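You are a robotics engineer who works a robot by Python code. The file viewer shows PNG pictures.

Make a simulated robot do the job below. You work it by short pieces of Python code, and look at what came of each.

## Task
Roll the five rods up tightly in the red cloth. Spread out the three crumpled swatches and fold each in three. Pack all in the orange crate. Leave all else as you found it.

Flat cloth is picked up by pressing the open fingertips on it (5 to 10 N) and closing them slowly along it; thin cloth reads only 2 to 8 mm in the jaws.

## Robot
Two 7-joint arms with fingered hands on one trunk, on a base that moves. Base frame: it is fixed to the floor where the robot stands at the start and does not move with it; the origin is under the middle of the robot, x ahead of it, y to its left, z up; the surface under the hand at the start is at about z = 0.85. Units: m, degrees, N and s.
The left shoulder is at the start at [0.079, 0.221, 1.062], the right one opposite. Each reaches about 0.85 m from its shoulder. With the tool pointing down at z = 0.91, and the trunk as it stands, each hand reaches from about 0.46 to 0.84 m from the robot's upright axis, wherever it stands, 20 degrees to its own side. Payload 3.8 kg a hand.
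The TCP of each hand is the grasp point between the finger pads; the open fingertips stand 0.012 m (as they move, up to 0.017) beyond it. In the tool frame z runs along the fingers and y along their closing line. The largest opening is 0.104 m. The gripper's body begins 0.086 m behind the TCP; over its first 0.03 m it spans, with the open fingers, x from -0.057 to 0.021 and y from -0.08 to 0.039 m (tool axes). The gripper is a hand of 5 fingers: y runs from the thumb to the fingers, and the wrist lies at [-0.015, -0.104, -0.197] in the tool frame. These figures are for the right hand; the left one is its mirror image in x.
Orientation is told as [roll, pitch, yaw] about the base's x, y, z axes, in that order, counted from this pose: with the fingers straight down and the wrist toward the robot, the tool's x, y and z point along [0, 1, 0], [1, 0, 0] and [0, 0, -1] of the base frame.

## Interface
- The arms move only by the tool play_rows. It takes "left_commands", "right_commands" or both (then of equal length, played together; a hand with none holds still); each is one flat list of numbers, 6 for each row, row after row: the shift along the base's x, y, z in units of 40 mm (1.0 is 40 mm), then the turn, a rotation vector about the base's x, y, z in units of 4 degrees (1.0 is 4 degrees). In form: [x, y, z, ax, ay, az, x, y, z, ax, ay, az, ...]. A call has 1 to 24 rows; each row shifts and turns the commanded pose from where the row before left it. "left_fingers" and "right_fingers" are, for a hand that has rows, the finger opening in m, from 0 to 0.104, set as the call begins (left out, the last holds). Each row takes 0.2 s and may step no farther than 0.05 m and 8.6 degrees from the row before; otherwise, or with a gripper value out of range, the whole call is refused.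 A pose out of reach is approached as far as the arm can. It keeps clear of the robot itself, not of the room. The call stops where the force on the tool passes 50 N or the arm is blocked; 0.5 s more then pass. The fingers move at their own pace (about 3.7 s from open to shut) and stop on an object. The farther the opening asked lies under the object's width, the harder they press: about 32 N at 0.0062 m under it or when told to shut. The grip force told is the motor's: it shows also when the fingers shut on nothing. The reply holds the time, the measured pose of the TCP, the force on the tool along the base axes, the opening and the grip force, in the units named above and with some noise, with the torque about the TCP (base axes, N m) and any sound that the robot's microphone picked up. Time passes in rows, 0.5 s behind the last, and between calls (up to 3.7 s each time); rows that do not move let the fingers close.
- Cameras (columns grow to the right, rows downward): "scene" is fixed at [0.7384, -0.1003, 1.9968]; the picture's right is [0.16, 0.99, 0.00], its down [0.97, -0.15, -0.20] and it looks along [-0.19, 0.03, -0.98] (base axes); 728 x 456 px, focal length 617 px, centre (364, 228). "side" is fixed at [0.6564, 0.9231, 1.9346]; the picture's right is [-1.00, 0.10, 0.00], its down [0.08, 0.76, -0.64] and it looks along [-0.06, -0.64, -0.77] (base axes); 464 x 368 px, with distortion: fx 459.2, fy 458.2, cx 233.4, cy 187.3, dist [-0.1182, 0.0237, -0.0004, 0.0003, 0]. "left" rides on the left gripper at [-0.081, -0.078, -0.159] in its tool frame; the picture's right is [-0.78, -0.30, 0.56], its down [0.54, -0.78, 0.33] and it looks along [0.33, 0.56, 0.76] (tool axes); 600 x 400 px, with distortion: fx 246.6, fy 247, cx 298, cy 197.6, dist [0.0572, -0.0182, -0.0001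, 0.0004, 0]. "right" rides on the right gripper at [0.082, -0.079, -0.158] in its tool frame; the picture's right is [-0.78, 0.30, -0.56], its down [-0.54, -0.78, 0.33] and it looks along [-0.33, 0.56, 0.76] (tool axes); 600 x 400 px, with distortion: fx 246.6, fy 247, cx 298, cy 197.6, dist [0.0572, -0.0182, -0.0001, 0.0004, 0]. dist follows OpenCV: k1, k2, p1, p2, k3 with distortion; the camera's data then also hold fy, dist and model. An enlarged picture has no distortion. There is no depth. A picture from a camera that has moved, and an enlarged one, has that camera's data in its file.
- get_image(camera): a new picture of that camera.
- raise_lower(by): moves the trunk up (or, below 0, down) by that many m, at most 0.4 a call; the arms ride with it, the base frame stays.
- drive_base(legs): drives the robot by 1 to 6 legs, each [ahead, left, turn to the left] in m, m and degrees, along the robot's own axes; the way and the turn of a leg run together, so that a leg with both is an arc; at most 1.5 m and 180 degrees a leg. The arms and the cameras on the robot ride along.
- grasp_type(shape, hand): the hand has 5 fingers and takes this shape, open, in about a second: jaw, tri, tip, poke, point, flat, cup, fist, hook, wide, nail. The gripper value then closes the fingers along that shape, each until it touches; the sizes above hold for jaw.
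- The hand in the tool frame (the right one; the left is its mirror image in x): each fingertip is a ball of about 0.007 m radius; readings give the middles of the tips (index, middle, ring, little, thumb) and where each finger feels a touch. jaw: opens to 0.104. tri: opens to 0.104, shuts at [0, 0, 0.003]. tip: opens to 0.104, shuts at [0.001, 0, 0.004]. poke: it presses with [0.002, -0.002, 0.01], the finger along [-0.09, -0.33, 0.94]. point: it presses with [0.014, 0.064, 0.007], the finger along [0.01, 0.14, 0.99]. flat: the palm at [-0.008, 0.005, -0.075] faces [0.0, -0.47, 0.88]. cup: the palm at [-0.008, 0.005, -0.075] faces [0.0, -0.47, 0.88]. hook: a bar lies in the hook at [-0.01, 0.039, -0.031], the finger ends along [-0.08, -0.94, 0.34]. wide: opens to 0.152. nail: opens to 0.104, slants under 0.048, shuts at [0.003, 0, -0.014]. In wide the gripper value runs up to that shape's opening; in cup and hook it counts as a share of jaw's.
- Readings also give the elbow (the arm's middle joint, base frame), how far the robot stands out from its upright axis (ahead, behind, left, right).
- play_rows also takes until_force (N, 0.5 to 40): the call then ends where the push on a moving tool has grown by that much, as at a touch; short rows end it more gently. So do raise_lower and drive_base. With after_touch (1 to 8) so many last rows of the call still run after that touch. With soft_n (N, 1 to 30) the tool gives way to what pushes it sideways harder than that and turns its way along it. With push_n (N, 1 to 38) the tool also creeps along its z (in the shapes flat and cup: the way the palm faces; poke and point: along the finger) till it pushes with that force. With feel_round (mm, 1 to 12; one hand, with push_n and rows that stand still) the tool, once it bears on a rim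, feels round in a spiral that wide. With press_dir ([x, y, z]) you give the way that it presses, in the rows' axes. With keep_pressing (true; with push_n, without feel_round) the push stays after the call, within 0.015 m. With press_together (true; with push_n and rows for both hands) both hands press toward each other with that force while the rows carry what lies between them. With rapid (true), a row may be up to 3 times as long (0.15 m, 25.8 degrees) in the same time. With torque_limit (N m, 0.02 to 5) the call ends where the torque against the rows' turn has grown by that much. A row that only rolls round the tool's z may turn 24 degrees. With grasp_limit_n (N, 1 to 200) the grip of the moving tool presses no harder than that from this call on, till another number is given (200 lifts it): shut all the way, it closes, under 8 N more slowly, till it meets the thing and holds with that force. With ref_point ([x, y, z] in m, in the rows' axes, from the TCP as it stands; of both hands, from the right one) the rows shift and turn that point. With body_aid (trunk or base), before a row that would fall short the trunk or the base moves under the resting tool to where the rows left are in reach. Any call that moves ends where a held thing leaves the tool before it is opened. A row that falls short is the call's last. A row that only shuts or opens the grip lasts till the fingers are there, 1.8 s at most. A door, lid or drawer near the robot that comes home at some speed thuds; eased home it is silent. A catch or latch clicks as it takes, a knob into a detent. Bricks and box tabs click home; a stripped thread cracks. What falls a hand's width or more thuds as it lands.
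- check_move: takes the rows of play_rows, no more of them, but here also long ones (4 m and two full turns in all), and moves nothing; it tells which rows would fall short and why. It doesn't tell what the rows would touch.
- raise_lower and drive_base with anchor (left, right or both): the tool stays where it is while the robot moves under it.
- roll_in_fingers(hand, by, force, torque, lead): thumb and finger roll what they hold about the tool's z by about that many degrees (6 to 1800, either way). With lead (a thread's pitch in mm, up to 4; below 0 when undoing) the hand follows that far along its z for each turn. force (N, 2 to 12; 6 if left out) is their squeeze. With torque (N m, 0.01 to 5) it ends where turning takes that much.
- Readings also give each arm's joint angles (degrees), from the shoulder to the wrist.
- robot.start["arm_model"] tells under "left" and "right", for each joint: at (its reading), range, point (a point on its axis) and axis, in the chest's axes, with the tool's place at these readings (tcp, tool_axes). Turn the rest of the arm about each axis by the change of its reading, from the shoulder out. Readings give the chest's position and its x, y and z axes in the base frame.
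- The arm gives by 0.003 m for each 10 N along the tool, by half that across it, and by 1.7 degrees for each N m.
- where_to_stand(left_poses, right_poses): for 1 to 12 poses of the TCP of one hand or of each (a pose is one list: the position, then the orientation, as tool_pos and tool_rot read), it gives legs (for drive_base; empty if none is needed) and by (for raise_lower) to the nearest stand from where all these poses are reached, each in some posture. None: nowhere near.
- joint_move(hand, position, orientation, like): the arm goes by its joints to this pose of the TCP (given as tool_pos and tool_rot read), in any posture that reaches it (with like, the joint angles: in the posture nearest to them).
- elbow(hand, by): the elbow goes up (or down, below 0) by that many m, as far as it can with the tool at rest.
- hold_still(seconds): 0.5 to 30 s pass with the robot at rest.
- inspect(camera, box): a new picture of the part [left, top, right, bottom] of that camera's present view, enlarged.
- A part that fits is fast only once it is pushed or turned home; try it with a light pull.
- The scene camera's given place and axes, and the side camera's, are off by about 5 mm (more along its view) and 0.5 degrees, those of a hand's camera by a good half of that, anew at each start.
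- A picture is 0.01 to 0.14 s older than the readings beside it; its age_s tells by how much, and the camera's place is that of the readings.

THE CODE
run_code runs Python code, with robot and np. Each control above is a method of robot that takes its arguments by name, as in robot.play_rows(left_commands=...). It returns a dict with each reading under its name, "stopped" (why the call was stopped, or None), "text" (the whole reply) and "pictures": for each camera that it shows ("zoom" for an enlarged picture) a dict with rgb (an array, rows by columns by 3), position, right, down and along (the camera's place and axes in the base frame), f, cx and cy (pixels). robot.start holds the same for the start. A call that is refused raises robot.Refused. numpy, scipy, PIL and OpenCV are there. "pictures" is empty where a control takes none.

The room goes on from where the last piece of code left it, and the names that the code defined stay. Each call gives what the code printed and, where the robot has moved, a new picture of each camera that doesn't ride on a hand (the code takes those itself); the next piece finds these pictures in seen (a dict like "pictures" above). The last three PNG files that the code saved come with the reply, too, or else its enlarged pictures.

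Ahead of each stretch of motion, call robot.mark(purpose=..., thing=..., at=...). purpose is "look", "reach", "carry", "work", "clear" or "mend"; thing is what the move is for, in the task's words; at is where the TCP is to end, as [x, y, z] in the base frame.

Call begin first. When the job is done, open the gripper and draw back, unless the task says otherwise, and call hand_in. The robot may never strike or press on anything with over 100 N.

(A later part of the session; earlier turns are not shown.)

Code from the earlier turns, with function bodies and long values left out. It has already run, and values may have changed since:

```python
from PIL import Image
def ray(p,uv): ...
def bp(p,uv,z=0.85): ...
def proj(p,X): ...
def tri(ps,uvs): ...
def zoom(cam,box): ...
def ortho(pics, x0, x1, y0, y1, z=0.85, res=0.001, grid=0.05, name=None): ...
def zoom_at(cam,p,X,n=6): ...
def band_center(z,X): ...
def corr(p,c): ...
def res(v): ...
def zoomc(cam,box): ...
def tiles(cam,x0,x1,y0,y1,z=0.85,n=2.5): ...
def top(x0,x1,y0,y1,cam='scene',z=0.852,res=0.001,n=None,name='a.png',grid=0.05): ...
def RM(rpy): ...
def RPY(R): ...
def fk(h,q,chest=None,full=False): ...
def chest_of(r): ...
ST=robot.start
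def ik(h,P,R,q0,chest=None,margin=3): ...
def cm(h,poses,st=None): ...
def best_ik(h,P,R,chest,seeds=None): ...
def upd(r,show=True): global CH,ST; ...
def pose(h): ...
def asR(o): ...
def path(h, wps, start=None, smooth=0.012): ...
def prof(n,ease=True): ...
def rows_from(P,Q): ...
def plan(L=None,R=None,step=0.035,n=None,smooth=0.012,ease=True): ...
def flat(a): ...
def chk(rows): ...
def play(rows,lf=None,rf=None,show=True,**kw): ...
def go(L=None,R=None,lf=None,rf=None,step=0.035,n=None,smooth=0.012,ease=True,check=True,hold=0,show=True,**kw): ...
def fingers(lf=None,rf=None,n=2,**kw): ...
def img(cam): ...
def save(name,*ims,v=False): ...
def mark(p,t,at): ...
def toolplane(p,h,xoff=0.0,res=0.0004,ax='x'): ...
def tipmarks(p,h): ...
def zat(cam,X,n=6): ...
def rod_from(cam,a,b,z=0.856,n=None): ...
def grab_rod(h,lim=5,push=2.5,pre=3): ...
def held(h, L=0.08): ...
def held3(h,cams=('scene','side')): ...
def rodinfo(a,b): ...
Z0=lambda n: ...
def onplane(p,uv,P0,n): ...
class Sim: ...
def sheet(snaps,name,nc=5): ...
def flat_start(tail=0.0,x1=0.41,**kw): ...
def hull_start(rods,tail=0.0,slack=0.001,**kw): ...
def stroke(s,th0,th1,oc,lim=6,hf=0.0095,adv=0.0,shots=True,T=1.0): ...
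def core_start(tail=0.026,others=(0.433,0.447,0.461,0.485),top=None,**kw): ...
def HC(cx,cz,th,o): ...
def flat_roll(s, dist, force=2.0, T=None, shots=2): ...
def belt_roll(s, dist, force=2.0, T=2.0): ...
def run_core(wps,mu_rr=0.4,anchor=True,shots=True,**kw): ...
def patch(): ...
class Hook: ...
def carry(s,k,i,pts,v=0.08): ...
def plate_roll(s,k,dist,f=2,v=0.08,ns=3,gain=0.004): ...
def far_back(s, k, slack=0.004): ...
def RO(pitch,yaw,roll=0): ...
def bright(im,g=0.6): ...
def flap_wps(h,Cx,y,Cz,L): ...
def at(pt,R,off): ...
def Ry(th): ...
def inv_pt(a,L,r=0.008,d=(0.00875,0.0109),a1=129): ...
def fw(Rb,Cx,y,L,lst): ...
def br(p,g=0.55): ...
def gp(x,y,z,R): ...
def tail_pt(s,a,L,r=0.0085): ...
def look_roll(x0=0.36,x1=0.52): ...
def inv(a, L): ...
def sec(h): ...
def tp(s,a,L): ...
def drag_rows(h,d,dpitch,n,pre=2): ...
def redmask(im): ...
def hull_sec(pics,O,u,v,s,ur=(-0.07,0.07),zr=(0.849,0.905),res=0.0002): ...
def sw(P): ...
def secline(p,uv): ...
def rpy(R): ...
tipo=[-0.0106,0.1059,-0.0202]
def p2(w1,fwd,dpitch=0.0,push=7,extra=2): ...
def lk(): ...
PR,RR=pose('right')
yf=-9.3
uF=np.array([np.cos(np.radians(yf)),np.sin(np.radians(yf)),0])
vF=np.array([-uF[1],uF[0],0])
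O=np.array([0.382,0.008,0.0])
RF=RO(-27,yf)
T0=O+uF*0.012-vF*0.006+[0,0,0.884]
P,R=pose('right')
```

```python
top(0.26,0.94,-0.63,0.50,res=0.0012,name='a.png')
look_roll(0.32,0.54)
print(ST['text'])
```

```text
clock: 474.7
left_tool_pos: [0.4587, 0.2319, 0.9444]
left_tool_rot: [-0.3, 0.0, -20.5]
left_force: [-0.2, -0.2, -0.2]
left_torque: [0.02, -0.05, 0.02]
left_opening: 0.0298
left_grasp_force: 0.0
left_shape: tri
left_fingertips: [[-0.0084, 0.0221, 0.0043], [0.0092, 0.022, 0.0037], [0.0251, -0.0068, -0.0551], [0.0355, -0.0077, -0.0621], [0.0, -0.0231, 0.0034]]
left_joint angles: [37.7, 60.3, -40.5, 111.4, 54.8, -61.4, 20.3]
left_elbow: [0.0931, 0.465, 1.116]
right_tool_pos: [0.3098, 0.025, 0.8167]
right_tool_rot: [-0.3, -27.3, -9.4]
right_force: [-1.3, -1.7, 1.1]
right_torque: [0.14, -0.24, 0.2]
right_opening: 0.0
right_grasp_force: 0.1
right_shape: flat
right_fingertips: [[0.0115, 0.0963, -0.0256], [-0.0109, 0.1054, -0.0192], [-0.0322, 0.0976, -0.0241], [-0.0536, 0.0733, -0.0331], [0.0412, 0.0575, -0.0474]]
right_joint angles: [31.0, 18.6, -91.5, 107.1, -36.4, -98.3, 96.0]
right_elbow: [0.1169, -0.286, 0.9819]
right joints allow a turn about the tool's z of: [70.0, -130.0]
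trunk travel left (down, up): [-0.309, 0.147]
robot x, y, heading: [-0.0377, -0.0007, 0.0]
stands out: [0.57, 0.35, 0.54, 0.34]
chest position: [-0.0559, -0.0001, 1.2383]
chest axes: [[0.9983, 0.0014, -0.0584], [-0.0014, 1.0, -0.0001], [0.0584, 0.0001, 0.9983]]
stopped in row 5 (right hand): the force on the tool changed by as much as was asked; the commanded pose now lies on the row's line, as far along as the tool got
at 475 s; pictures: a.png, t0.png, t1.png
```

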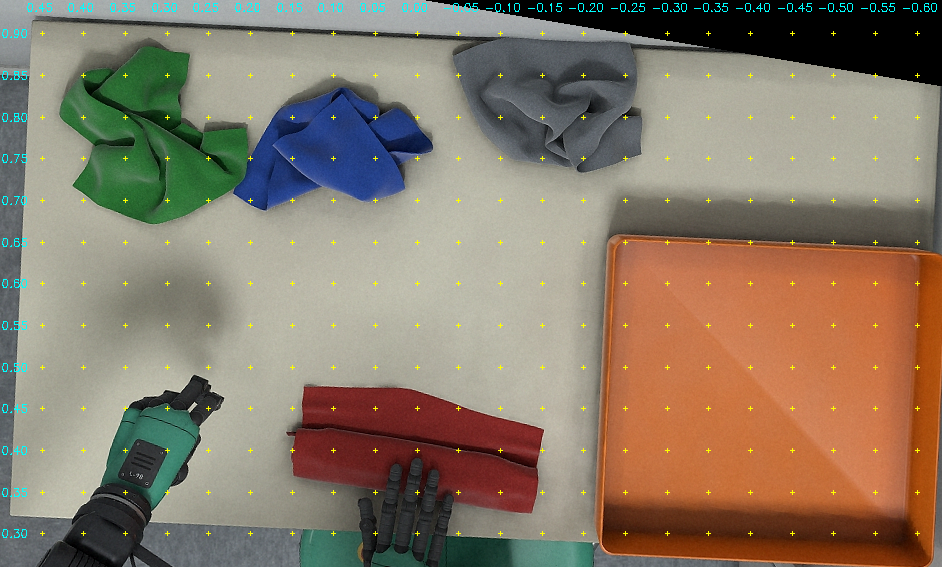

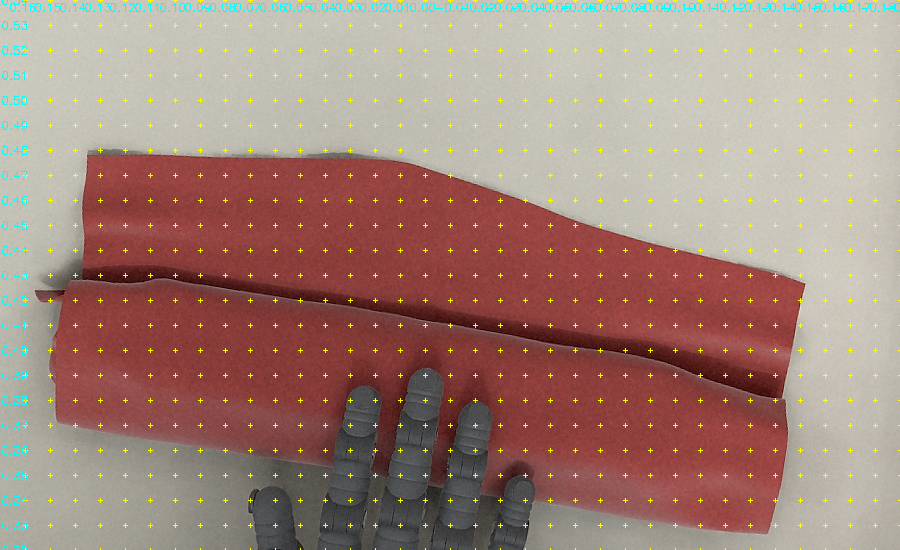

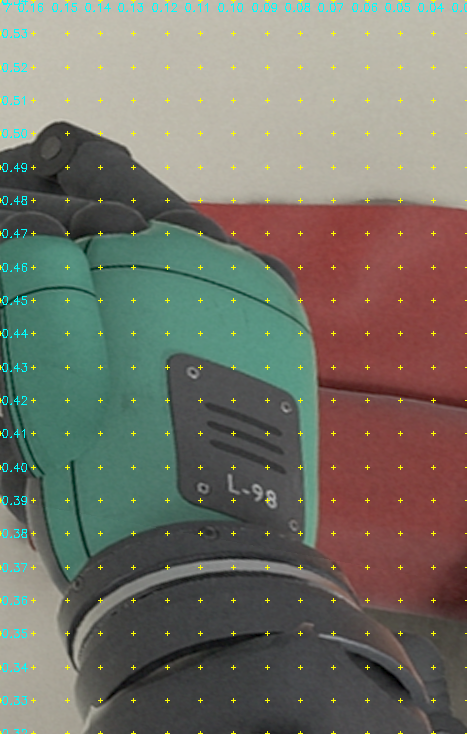

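```python
P,R=pose('right'); Tc=P+R@np.array(tipo); print(Tc)
tgt=at(Tc+uF*0.085+[0,0,-0.007],RO(-23.5,yf),tipo)
rows=plan(R=[tgt],n=22,ease=False,smooth=0)
print(chk(rows))
mark('work','red cloth with the five rods',tgt[0])
r=play(rows,push_n=2.4)
P,R=pose('right'); print('tip',P+R@np.array(tipo))
look_roll(0.34,0.54)
print(ST['text'])
```

```text
[0.3918 0.0008 0.8833]
every row is in reach
t=480.0 stopped=None base [-0.0377, -0.0007, 0.0]
  l [0.4582, 0.232, 0.9446] [-0.3, 0.0, -20.5] F [0.1, -0.2, -0.1] open 0.0298 grip 0.1 elb [0.09 0.46 1.12]
  r [0.3883, 0.012, 0.8132] [-0.1, -23.9, -9.4] F [-3.0, -1.1, 4.6] open 0.096 grip 0.2 elb [ 0.14 -0.29  1.  ]
  > right_touch: [-, -, -, -, [0.048, 0.0581, -0.0407]]
  > right joints allow a turn about the tool's z of: [70.0, -110.0]
tip [ 0.474  -0.0129  0.8746]
clock: 480.0
left_tool_pos: [0.4582, 0.232, 0.9446]
left_tool_rot: [-0.3, 0.0, -20.5]
left_force: [0.1, -0.2, -0.1]
left_torque: [0.01, -0.02, 0.02]
left_opening: 0.0298
left_grasp_force: 0.1
left_shape: tri
left_fingertips: [[-0.0084, 0.0221, 0.0043], [0.0092, 0.022, 0.0037], [0.0251, -0.0068, -0.0551], [0.0355, -0.0077, -0.0621], [0.0, -0.0231, 0.0034]]
left_joint angles: [37.7, 60.3, -40.6, 111.4, 54.8, -61.4, 20.3]
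left_elbow: [0.0931, 0.465, 1.116]
right_tool_pos: [0.3883, 0.012, 0.8132]
right_tool_rot: [-0.1, -23.9, -9.4]
right_force: [-3.0, -1.1, 4.6]
right_torque: [-0.07, -0.52, 0.08]
right_opening: 0.096
right_grasp_force: 0.2
right_shape: flat
right_fingertips: [[0.0116, 0.096, -0.0251], [-0.0109, 0.1054, -0.0192], [-0.0328, 0.0972, -0.0239], [-0.0546, 0.0759, -0.037], [0.0412, 0.0575, -0.0474]]
right_touch: [-, -, -, -, [0.048, 0.0581, -0.0407]]
right_joint angles: [35.1, 19.6, -82.7, 100.9, -27.0, -87.4, 92.5]
right_elbow: [0.1381, -0.291, 0.9959]
right joints allow a turn about the tool's z of: [70.0, -110.0]
trunk travel left (down, up): [-0.309, 0.147]
robot x, y, heading: [-0.0377, -0.0007, 0.0]
stands out: [0.57, 0.35, 0.54, 0.35]
chest position: [-0.0566, -0.0001, 1.2383]
chest axes: [[0.9983, 0.0014, -0.0577], [-0.0014, 1.0, -0.0001], [0.0577, 0.0002, 0.9983]]
at 481 s; pictures: scene, side, t0.png, t1.png
```

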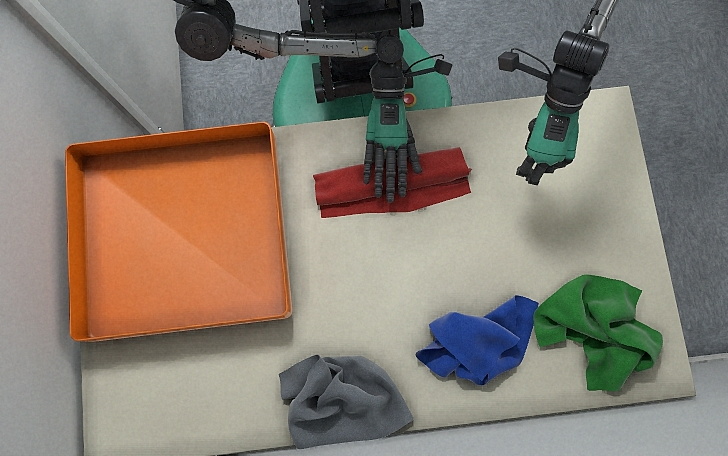

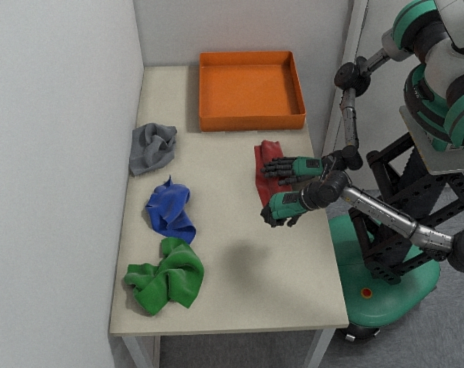

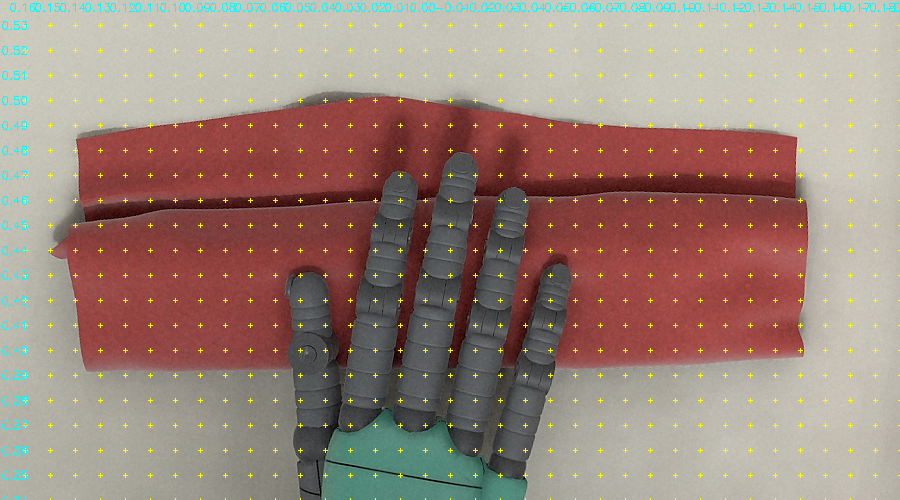

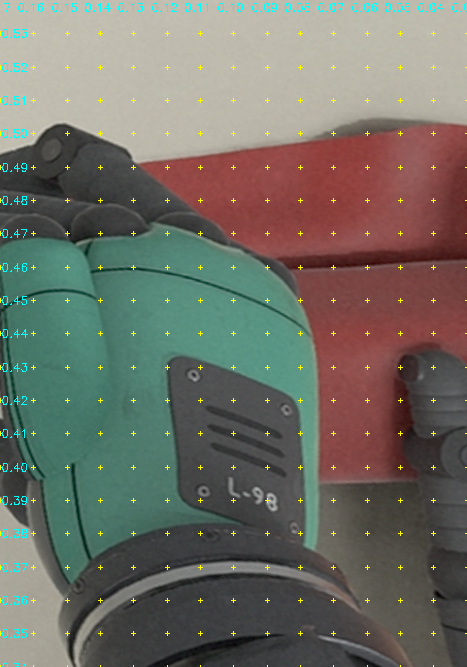

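```python
P,R=pose('right'); Tc=P+R@np.array(tipo)
w1=at(Tc+[0,0,0.022],RO(-25,-7),tipo); w2=at([0.418,-0.002,0.899],RO(-26,0),tipo)
mark('reach','red cloth with the five rods',w2[0])
r=go(R=[w1,w2],step=0.02)
look_roll(0.34,0.54)
p=zat('side',[0.44,0.12,0.865],6); q=img('left')
save('b.png',br(p['rgb']),br(q['rgb']))
```

```text
t=482.2 stopped=None base [-0.0377, -0.0007, 0.0]
  l [0.4587, 0.232, 0.9442] [-0.3, 0.0, -20.5] F [0.1, -0.2, -0.2] open 0.0298 grip 0.0 elb [0.09 0.46 1.12]
  r [0.3322, 0.0084, 0.832] [0.4, -25.3, 0.1] F [-1.3, -1.0, 0.2] open 0.096 grip 0.0 elb [ 0.12 -0.33  1.  ]
  > right joints allow a turn about the tool's z of: [90.0, -120.0]
at 482 s; pictures: scene, side, t0.png, t1.png, b.png
```

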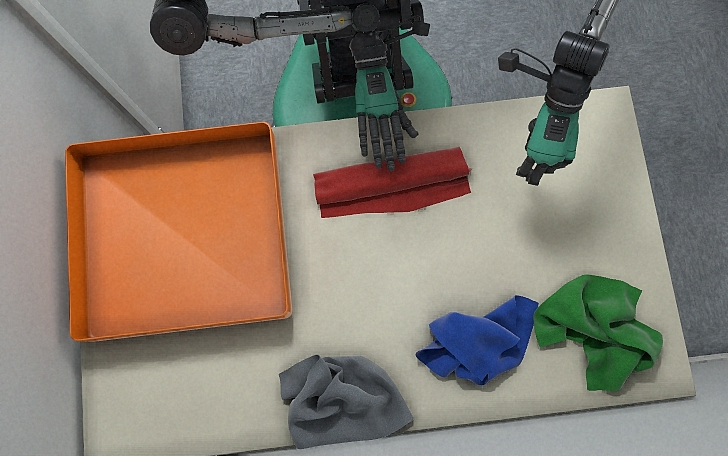

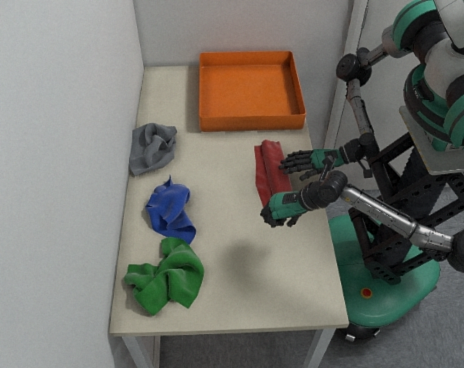

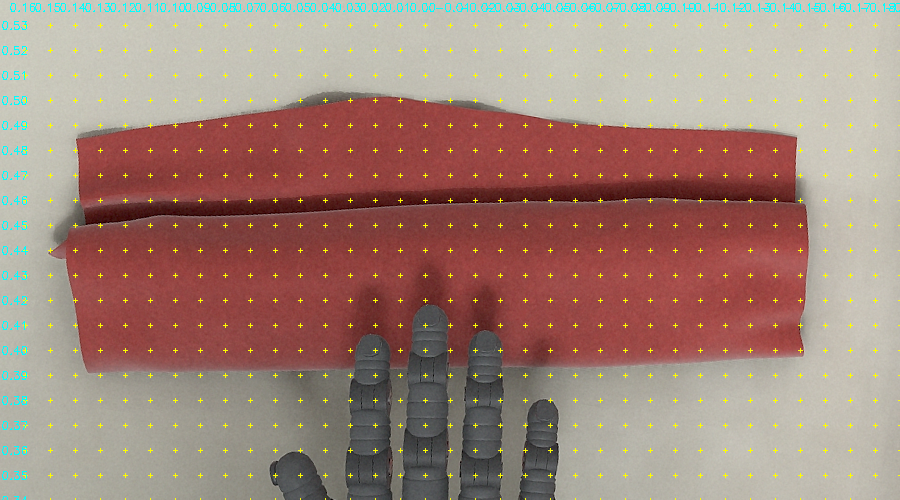

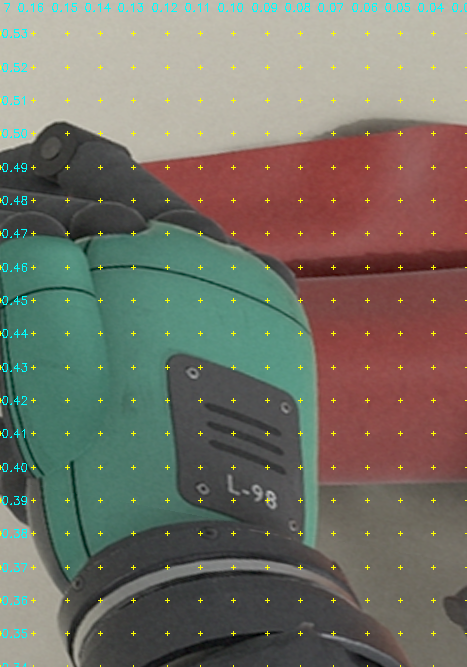

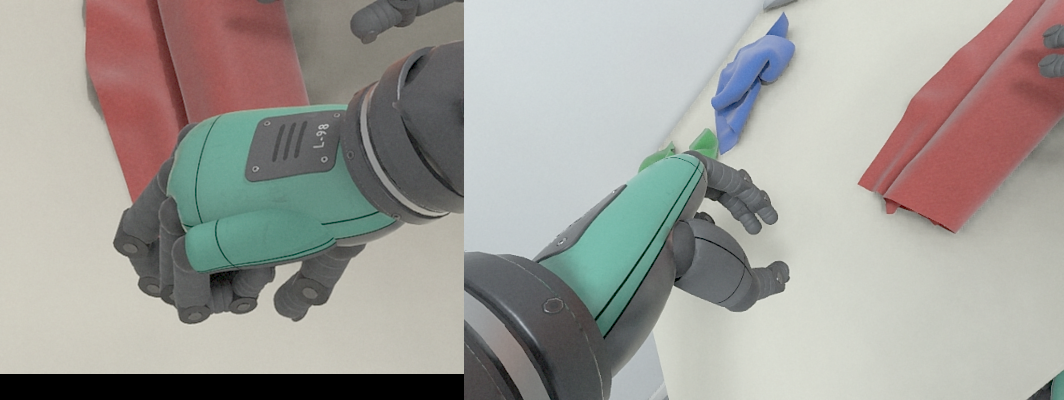

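```python
print(ST['right_fingertips'])
P,R=pose('right')
mark('work','red cloth with the five rods',P+[0.06,0,-0.025])
r=go(R=[(P+[0,0,-0.024],None)],n=8,ease=False,smooth=0,until_force=1.5)
P,R=pose('right'); Tc=P+R@np.array(tipo); print(Tc, ST.get('right_touch'))
```

```text
[[0.0116, 0.096, -0.0251], [-0.0109, 0.1054, -0.0192], [-0.0321, 0.0972, -0.0236], [-0.0551, 0.0747, -0.0367], [0.0412, 0.0572, -0.0468]]
t=484.1 stopped=None base [-0.0377, -0.0008, 0.0]
  l [0.4587, 0.2319, 0.9442] [-0.3, 0.0, -20.5] F [0.0, -0.2, -0.1] open 0.0298 grip 0.0 elb [0.09 0.46 1.12]
  r [0.3321, 0.0085, 0.8084] [0.4, -25.4, 0.1] F [-1.2, -1.1, 1.1] open 0.096 grip 0.0 elb [ 0.12 -0.33  1.  ]
  > right joints allow a turn about the tool's z of: [100.0, -120.0]
[ 0.4191 -0.0021  0.872 ] None
at 484 s; pictures: scene, side
```

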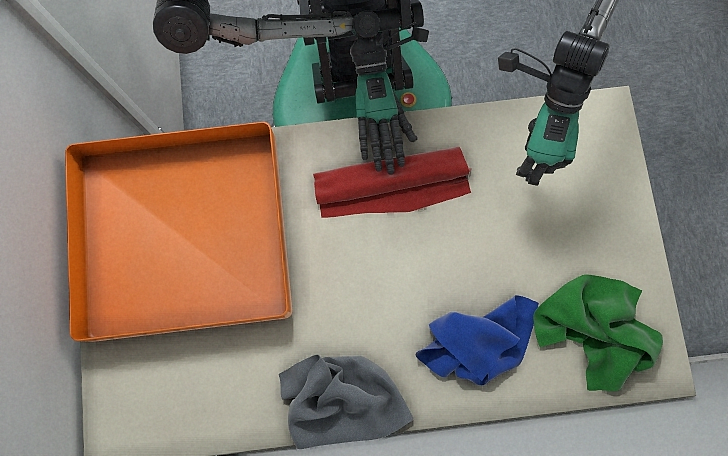

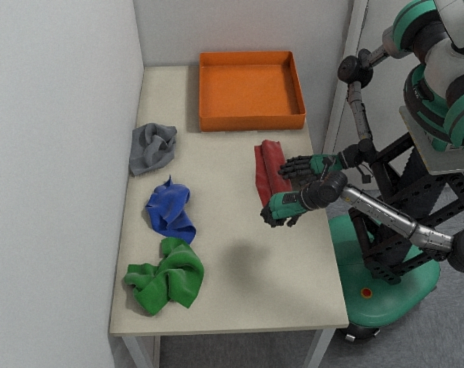

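```python
tgt=at(Tc+[0.105,0,0.001],RO(-24.5,0),tipo)
rows=plan(R=[tgt],n=24,ease=False,smooth=0)
print(chk(rows))
mark('work','red cloth with the five rods',tgt[0])
r=play(rows,push_n=2.2)
P,R=pose('right'); print('tip',P+R@np.array(tipo))
look_roll(0.38,0.58)
```

```text
every row is in reach
t=489.4 stopped=None base [-0.0377, -0.0007, 0.0]
  l [0.4583, 0.232, 0.9444] [-0.3, 0.0, -20.5] F [0.0, -0.1, 0.0] open 0.0298 grip 0.0 elb [0.09 0.46 1.12]
  r [0.4353, 0.0077, 0.8079] [-0.2, -24.9, 0.3] F [-3.0, -0.7, 3.0] open 0.096 grip 0.1 elb [ 0.15 -0.31  1.01]
  > right joints allow a turn about the tool's z of: [90.0, -100.0]
tip [ 0.5229 -0.0024  0.8708]
at 489 s; pictures: scene, side, t0.png, t1.png
```

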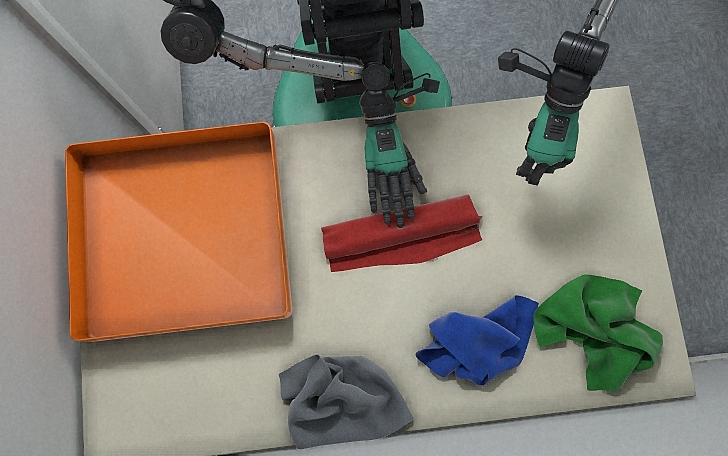

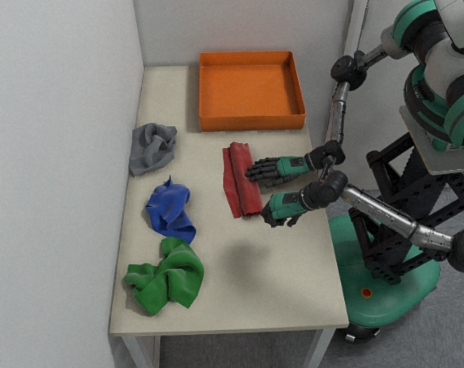

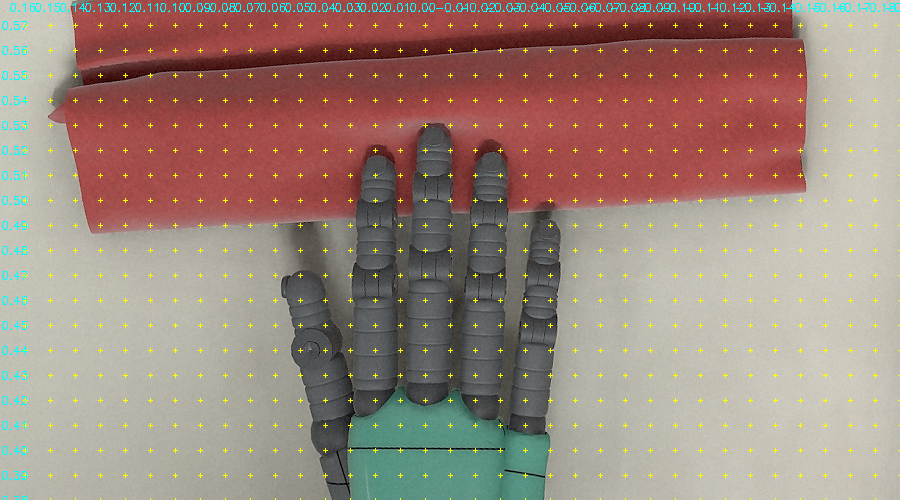

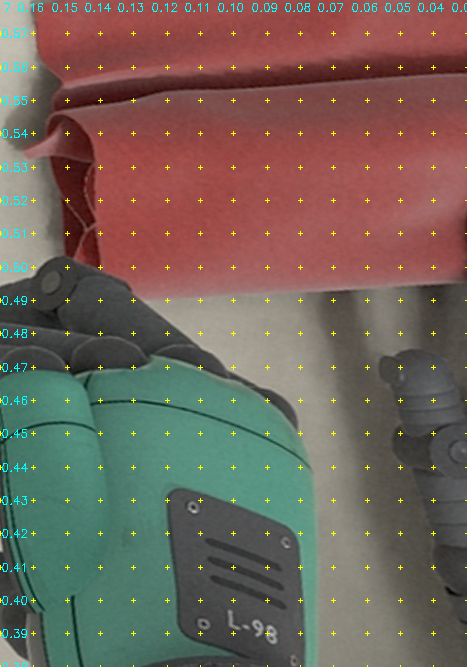

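```python
top(0.46,0.64,-0.19,0.17,cam='scene',z=0.865,res=0.0004,name='t0.png',grid=0.01)
Image.fromarray(br(np.array(Image.open('t0.png')),0.7)).save('t0.png')
p=zat('side',[0.54,0.05,0.865],5); q=zat('left',[0.53,0.08,0.865],3); s=zat('right',[0.54,0.02,0.865],2.5)
save('b.png',br(p['rgb']),br(q['rgb']))
save('c.png',br(s['rgb']))
```

```text
at 489 s; pictures: t0.png, b.png, c.png
```

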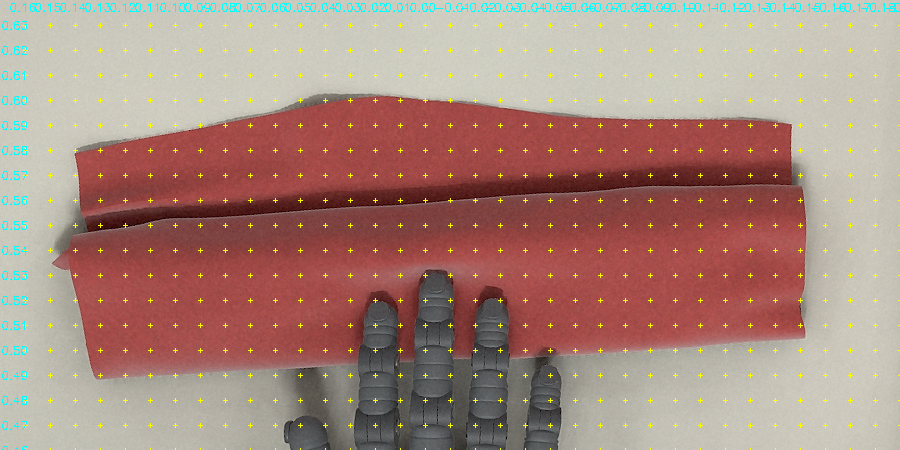

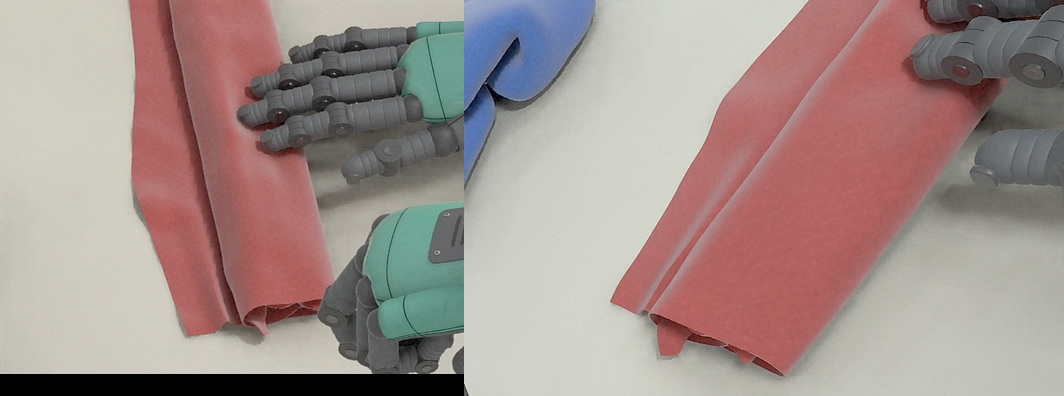

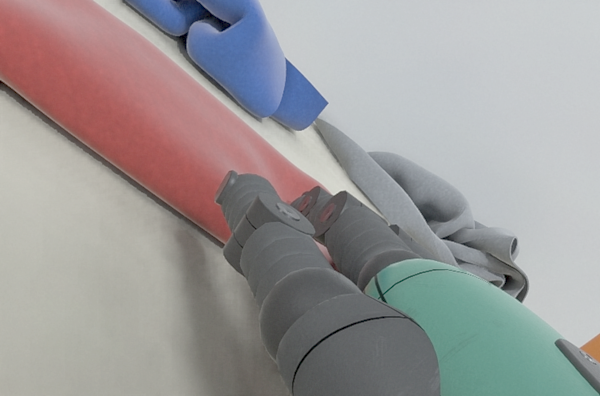

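```python
P,R=pose('right'); Tc=P+R@np.array(tipo)
w1=at(Tc+[0.002,0,0.022],RO(-23,1),tipo); w2=at([0.549,-0.001,0.895],RO(-21,3),tipo)
mark('work','red cloth with the five rods',w2[0]+[0,0,-0.015])
r=go(R=[w1,w2],step=0.015,show=False)
P,R=pose('right')
r=go(R=[(P+[0,0,-0.026],None)],n=9,ease=False,smooth=0,until_force=1.5)
P,R=pose('right'); Tc=P+R@np.array(tipo); print(Tc, ST.get('right_touch'))
top(0.46,0.64,-0.19,0.17,cam='scene',z=0.865,res=0.0004,name='t0.png',grid=0.01)
Image.fromarray(br(np.array(Image.open('t0.png')),0.7)).save('t0.png')
p=zat('side',[0.54,0.05,0.865],5); q=zat('left',[0.53,0.08,0.865],3)
save('b.png',br(p['rgb']),br(q['rgb']))
```

```text
t=492.5 stopped=stopped in row 6 (right hand): the force on the tool changed by as much as was asked; the commanded pose now lies on the row's line, as far along as the tool got base [-0.0377, -0.0007, 0.0]
  l [0.4588, 0.232, 0.9441] [-0.3, 0.0, -20.5] F [-0.1, -0.1, 0.1] open 0.0298 grip 0.1 elb [0.09 0.46 1.12]
  r [0.4571, 0.0056, 0.8259] [0.1, -20.4, 2.8] F [-0.8, -1.0, 0.1] open 0.0 grip 0.2 elb [ 0.16 -0.32  1.02]
  > right joints allow a turn about the tool's z of: [100.0, -90.0]
  > stopped in row 6 (right hand): the force on the tool changed by as much as was asked; the commanded pose now lies on the row's line, as far along as the tool got
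[ 0.5497 -0.0005  0.8817] None
at 492 s; pictures: scene, side, t0.png, b.png
```

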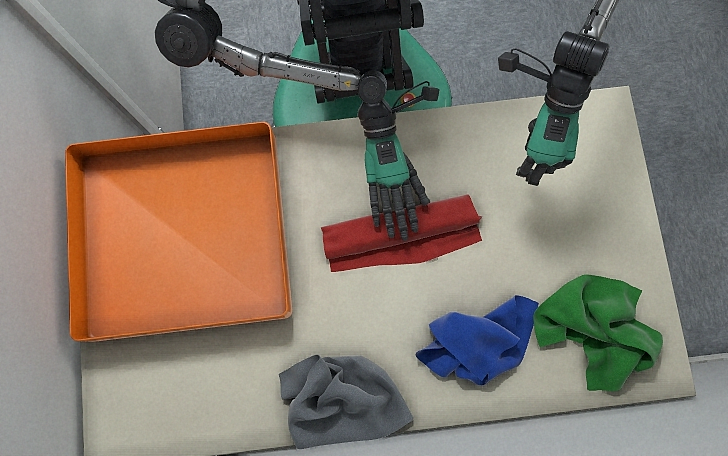

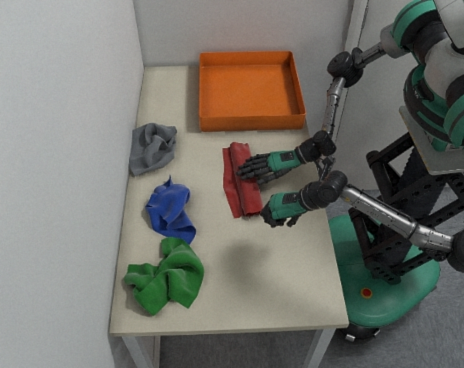

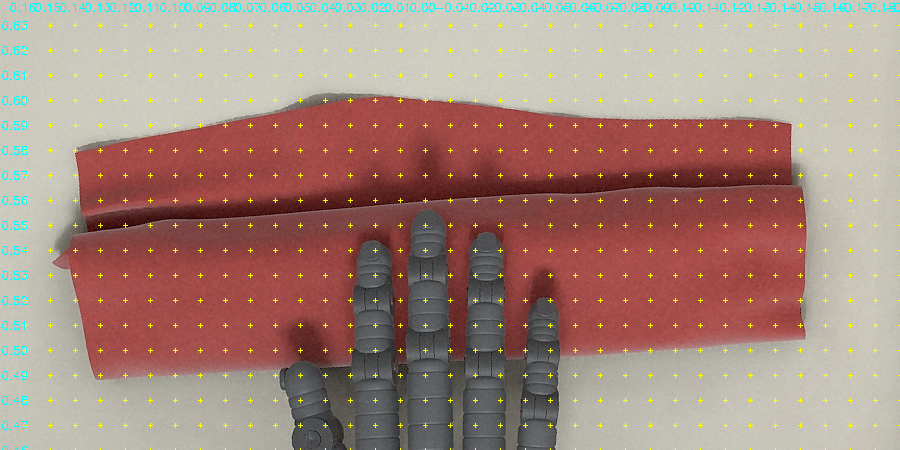

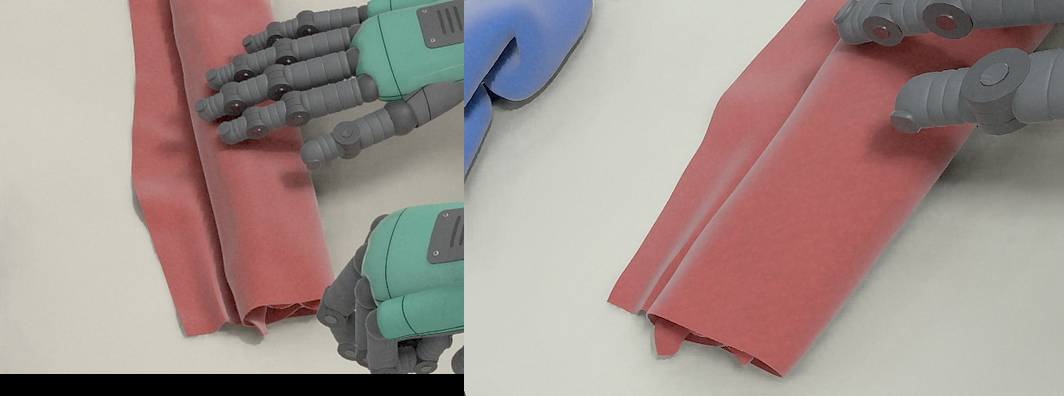

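```python
u3=np.array([np.cos(np.radians(3)),np.sin(np.radians(3)),0])
tgt=at(Tc+u3*0.055+[0,0,-0.007],RO(-21,3),tipo)
rows=plan(R=[tgt],n=16,ease=False,smooth=0)
print(chk(rows))
mark('work','red cloth with the five rods',tgt[0])
r=play(rows,push_n=2.5)
P,R=pose('right'); Tc=P+R@np.array(tipo); print(Tc, ST.get('right_touch'))
def lk(x0=0.48,x1=0.68):
    top(x0,x1,-0.19,0.17,cam='scene',z=0.865,res=0.0004,name='t0.png',grid=0.01)
    Image.fromarray(br(np.array(Image.open('t0.png')),0.7)).save('t0.png')
    xm=(x0+x1)/2-0.01
    p=zat('side',[xm,0.05,0.865],5); q=zat('left',[xm,0.08,0.865],3)
    save('b.png',br(p['rgb']),br(q['rgb']))
lk()
```

```text
every row is in reach
t=496.2 stopped=None base [-0.0377, -0.0008, 0.0]
  l [0.4582, 0.2319, 0.9444] [-0.3, 0.0, -20.5] F [-0.1, -0.1, 0.1] open 0.0298 grip 0.1 elb [0.09 0.46 1.12]
  r [0.5122, 0.009, 0.8155] [-0.4, -21.7, 2.9] F [-2.9, -1.6, 4.2] open 0.096 grip 0.1 elb [ 0.18 -0.29  1.03]
  > right_touch: [-, -, -, -, [0.0471, 0.0585, -0.0398]]
  > right joints allow a turn about the tool's z of: [90.0, -80.0]
[0.6035 0.0032 0.8735] [None, None, None, None, [0.0471, 0.0585, -0.0398]]
at 496 s; pictures: scene, side, t0.png, b.png
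```

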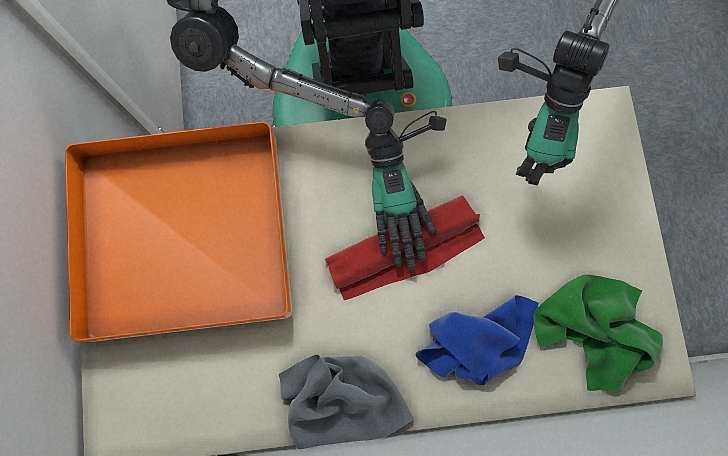

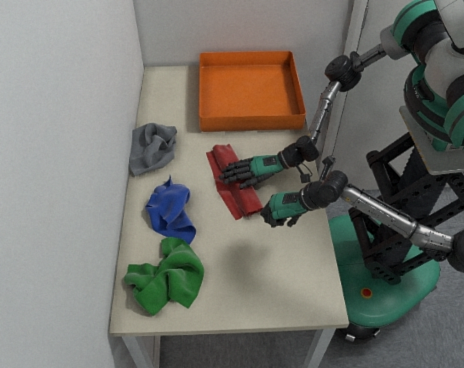

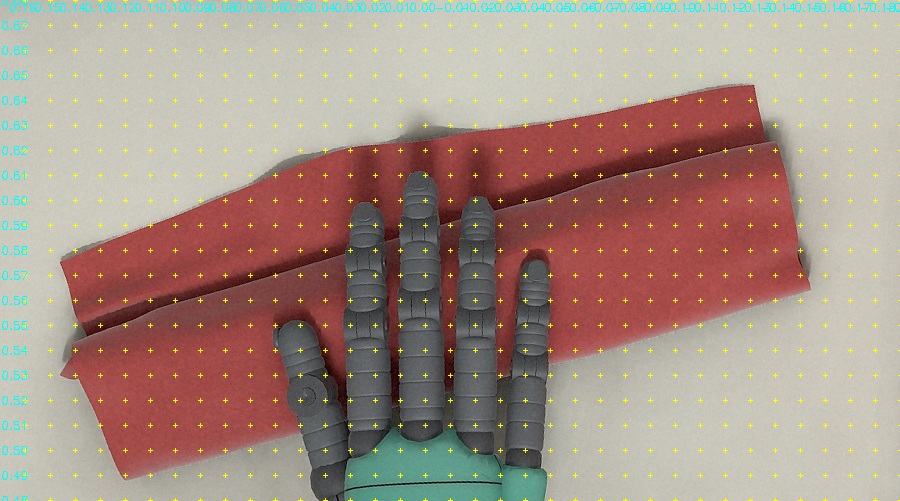

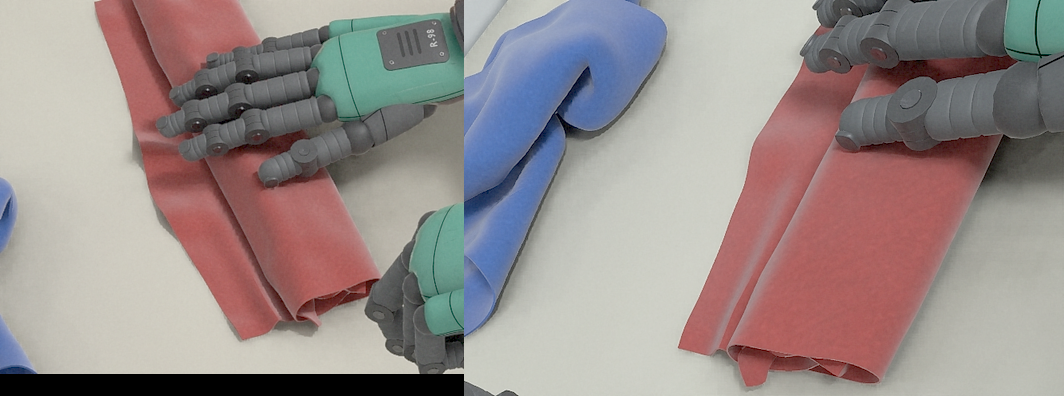

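```python
yw=15.5; uu=np.array([np.cos(np.radians(yw)),np.sin(np.radians(yw)),0]); vv=np.array([-uu[1],uu[0],0])
cr=np.array([0.527,-0.016,0])  # middle of rear edge
P,R=pose('right')
pr=cr-0.122*vv+0.006*uu+[0,0,0.935]; pl=cr+0.122*vv+0.006*uu+[0,0,0.935]
mark('reach','red cloth with the five rods',pr)
PL,RL=pose('left')
r=go(R=[(P+[0,0,0.035],None),(pr,RO(0,yw))],L=[(pl,RO(0,yw))],lf=0.026,step=0.025,show=False)
r=upd(robot.grasp_type(shape='tri',hand='right'))
top(0.44,0.68,-0.21,0.19,cam='scene',z=0.86,res=0.0004,name='t0.png',grid=0.01)
Image.fromarray(br(np.array(Image.open('t0.png')),0.7)).save('t0.png')
save('b.png',br(img('left')['rgb']),br(img('right')['rgb']))
```

```text
t=499.8 stopped=None base [-0.0377, -0.0008, 0.0]
  l [0.5006, 0.1035, 0.9352] [0.0, 0.0, 15.2] F [0.1, 0.4, 0.5] open 0.025 grip 0.1 elb [0.19 0.33 1.06]
  r [0.5655, -0.1326, 0.9324] [0.5, 0.8, 15.5] F [0.0, -0.8, -0.5] open 0.0994 grip 0.0 elb [ 0.21 -0.37  1.12]
at 500 s; pictures: scene, side, t0.png, b.png
```

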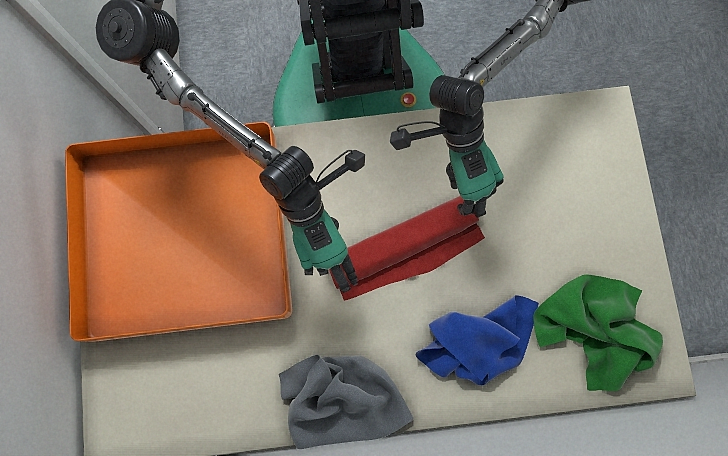

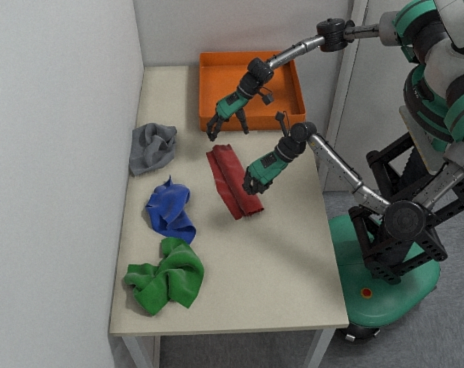

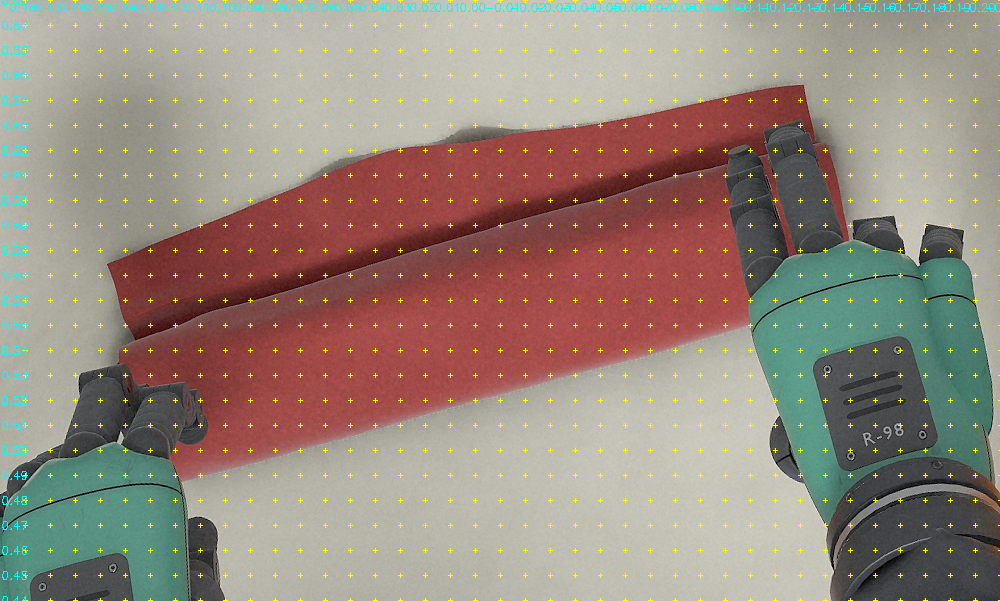

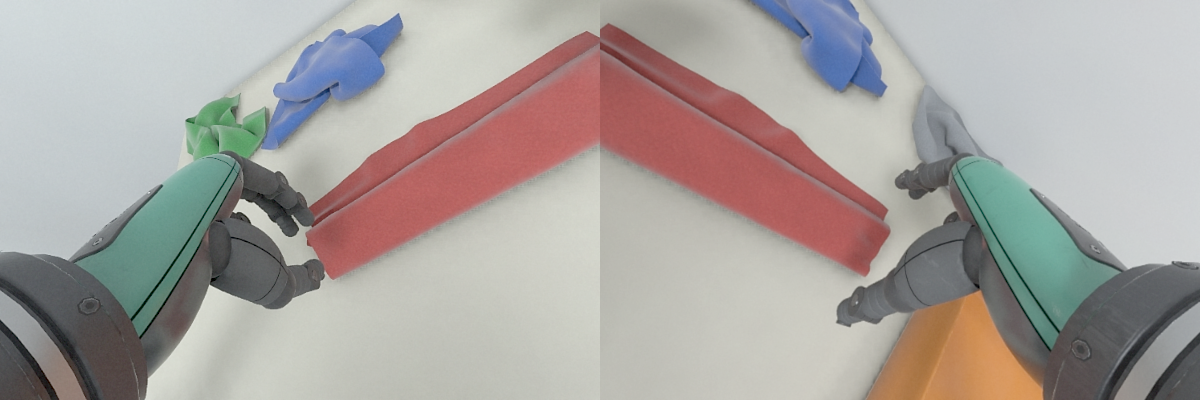

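```python
yw=15.0; uu=np.array([np.cos(np.radians(yw)),np.sin(np.radians(yw)),0]); vv=np.array([-uu[1],uu[0],0])
cr=np.array([0.5245,-0.0155,0])
pr=cr-0.121*vv+0.010*uu+[0,0,0.868]; pl=cr+0.121*vv+0.010*uu+[0,0,0.868]
mark('reach','red cloth with the five rods',pr)
r=go(R=[(pr,RO(2,yw))],L=[(pl,RO(2,yw))],lf=0.029,rf=0.029,n=13)
save('b.png',br(zat('left',pl,2.5)['rgb']),br(zat('right',pr,2.5)['rgb']))
print(ST.get('left_touch'),ST.get('right_touch'))
```

```text
t=502.9 stopped=None base [-0.0377, -0.0007, 0.0]
  l [0.5027, 0.1034, 0.8682] [-0.2, 1.8, 15.3] F [-0.1, 1.0, 2.0] open 0.0283 grip 0.1 elb [0.18 0.33 1.04]
  r [0.5652, -0.1297, 0.8688] [-0.2, 1.7, 15.0] F [0.4, -0.5, -0.1] open 0.0276 grip 0.1 elb [ 0.21 -0.36  1.1 ]
  > left joints allow a turn about the tool's z of: [140.0, -100.0]
  > right joints allow a turn about the tool's z of: [100.0, -70.0]
None None
at 503 s; pictures: scene, side, b.png
```

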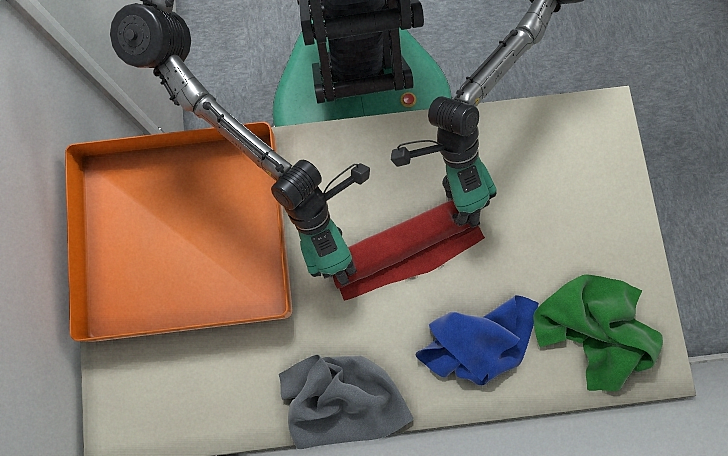

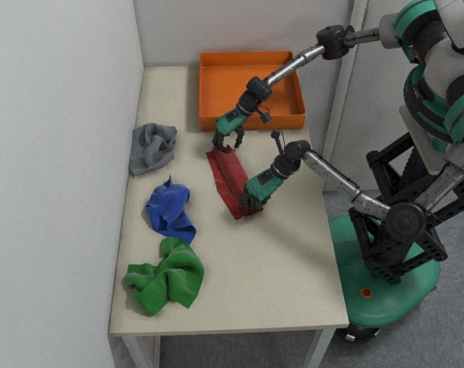

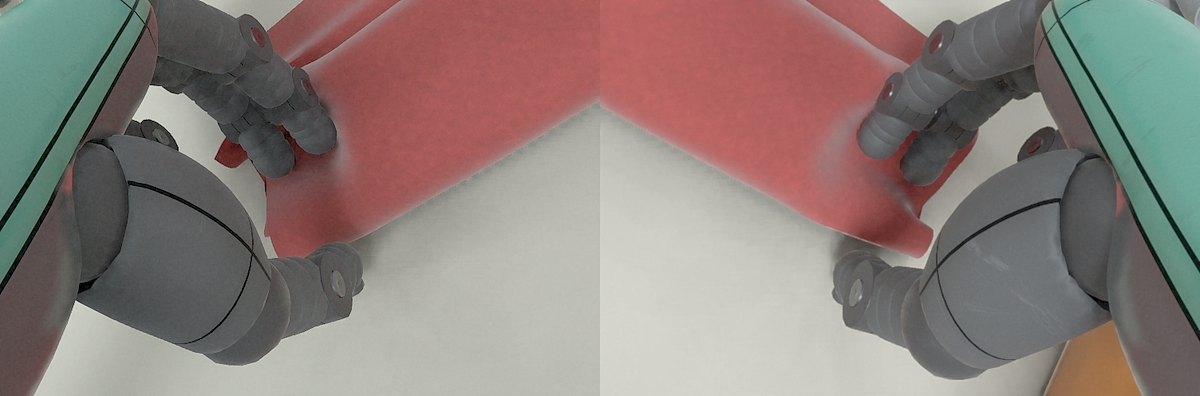

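```python
mark('work','red cloth with the five rods',pr)
d=np.zeros((4,6)); dl=d.copy(); dl[:2,:3]=(vv*0.0015)/0.04; d[:2,2]=-0.002/0.04
r=play({'left':dl,'right':d},push_n=4)
rows=np.zeros((7,6)); rows[1:6,:3]=(-uu*0.004/5)/0.04
r=play({'left':rows,'right':rows.copy()},lf=0,rf=0,push_n=3.5,grasp_limit_n=25)
save('b.png',br(zat('left',pl,2.5)['rgb']),br(zat('right',pr,2.5)['rgb']))
print(ST.get('left_touch'),ST.get('right_touch'))
```

```text
t=504.1 stopped=None base [-0.0377, -0.0007, 0.0]
  l [0.5017, 0.106, 0.8656] [-0.2, 1.8, 15.3] F [0.0, -0.3, 1.6] open 0.0293 grip 0.1 elb [0.17 0.33 1.04]
  r [0.5656, -0.1292, 0.8629] [-0.1, 1.3, 15.1] F [-0.3, 0.0, 3.7] open 0.0291 grip 0.1 elb [ 0.21 -0.36  1.1 ]
  > left_mean force: [0.03, -0.21, 1.28]
  > right_mean force: [-0.11, 0.02, 3.76]
  > left joints allow a turn about the tool's z of: [140.0, -100.0]
  > right joints allow a turn about the tool's z of: [100.0, -70.0]
t=507.4 stopped=None base [-0.0377, -0.0008, 0.0]
  l [0.4985, 0.1049, 0.8637] [-0.3, 1.7, 15.4] F [1.7, -0.2, 4.2] open 0.0 grip 25.3 elb [0.17 0.33 1.04]
  r [0.5615, -0.1301, 0.8628] [-0.1, 1.5, 15.1] F [1.5, 0.2, 3.5] open 0.0 grip 24.9 elb [ 0.2  -0.36  1.1 ]
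  > left joints allow a turn about the tool's z of: [140.0, -70.0]
  > right joints allow a turn about the tool's z of: [100.0, -70.0]
None None
at 507 s; pictures: scene, side, b.png
```

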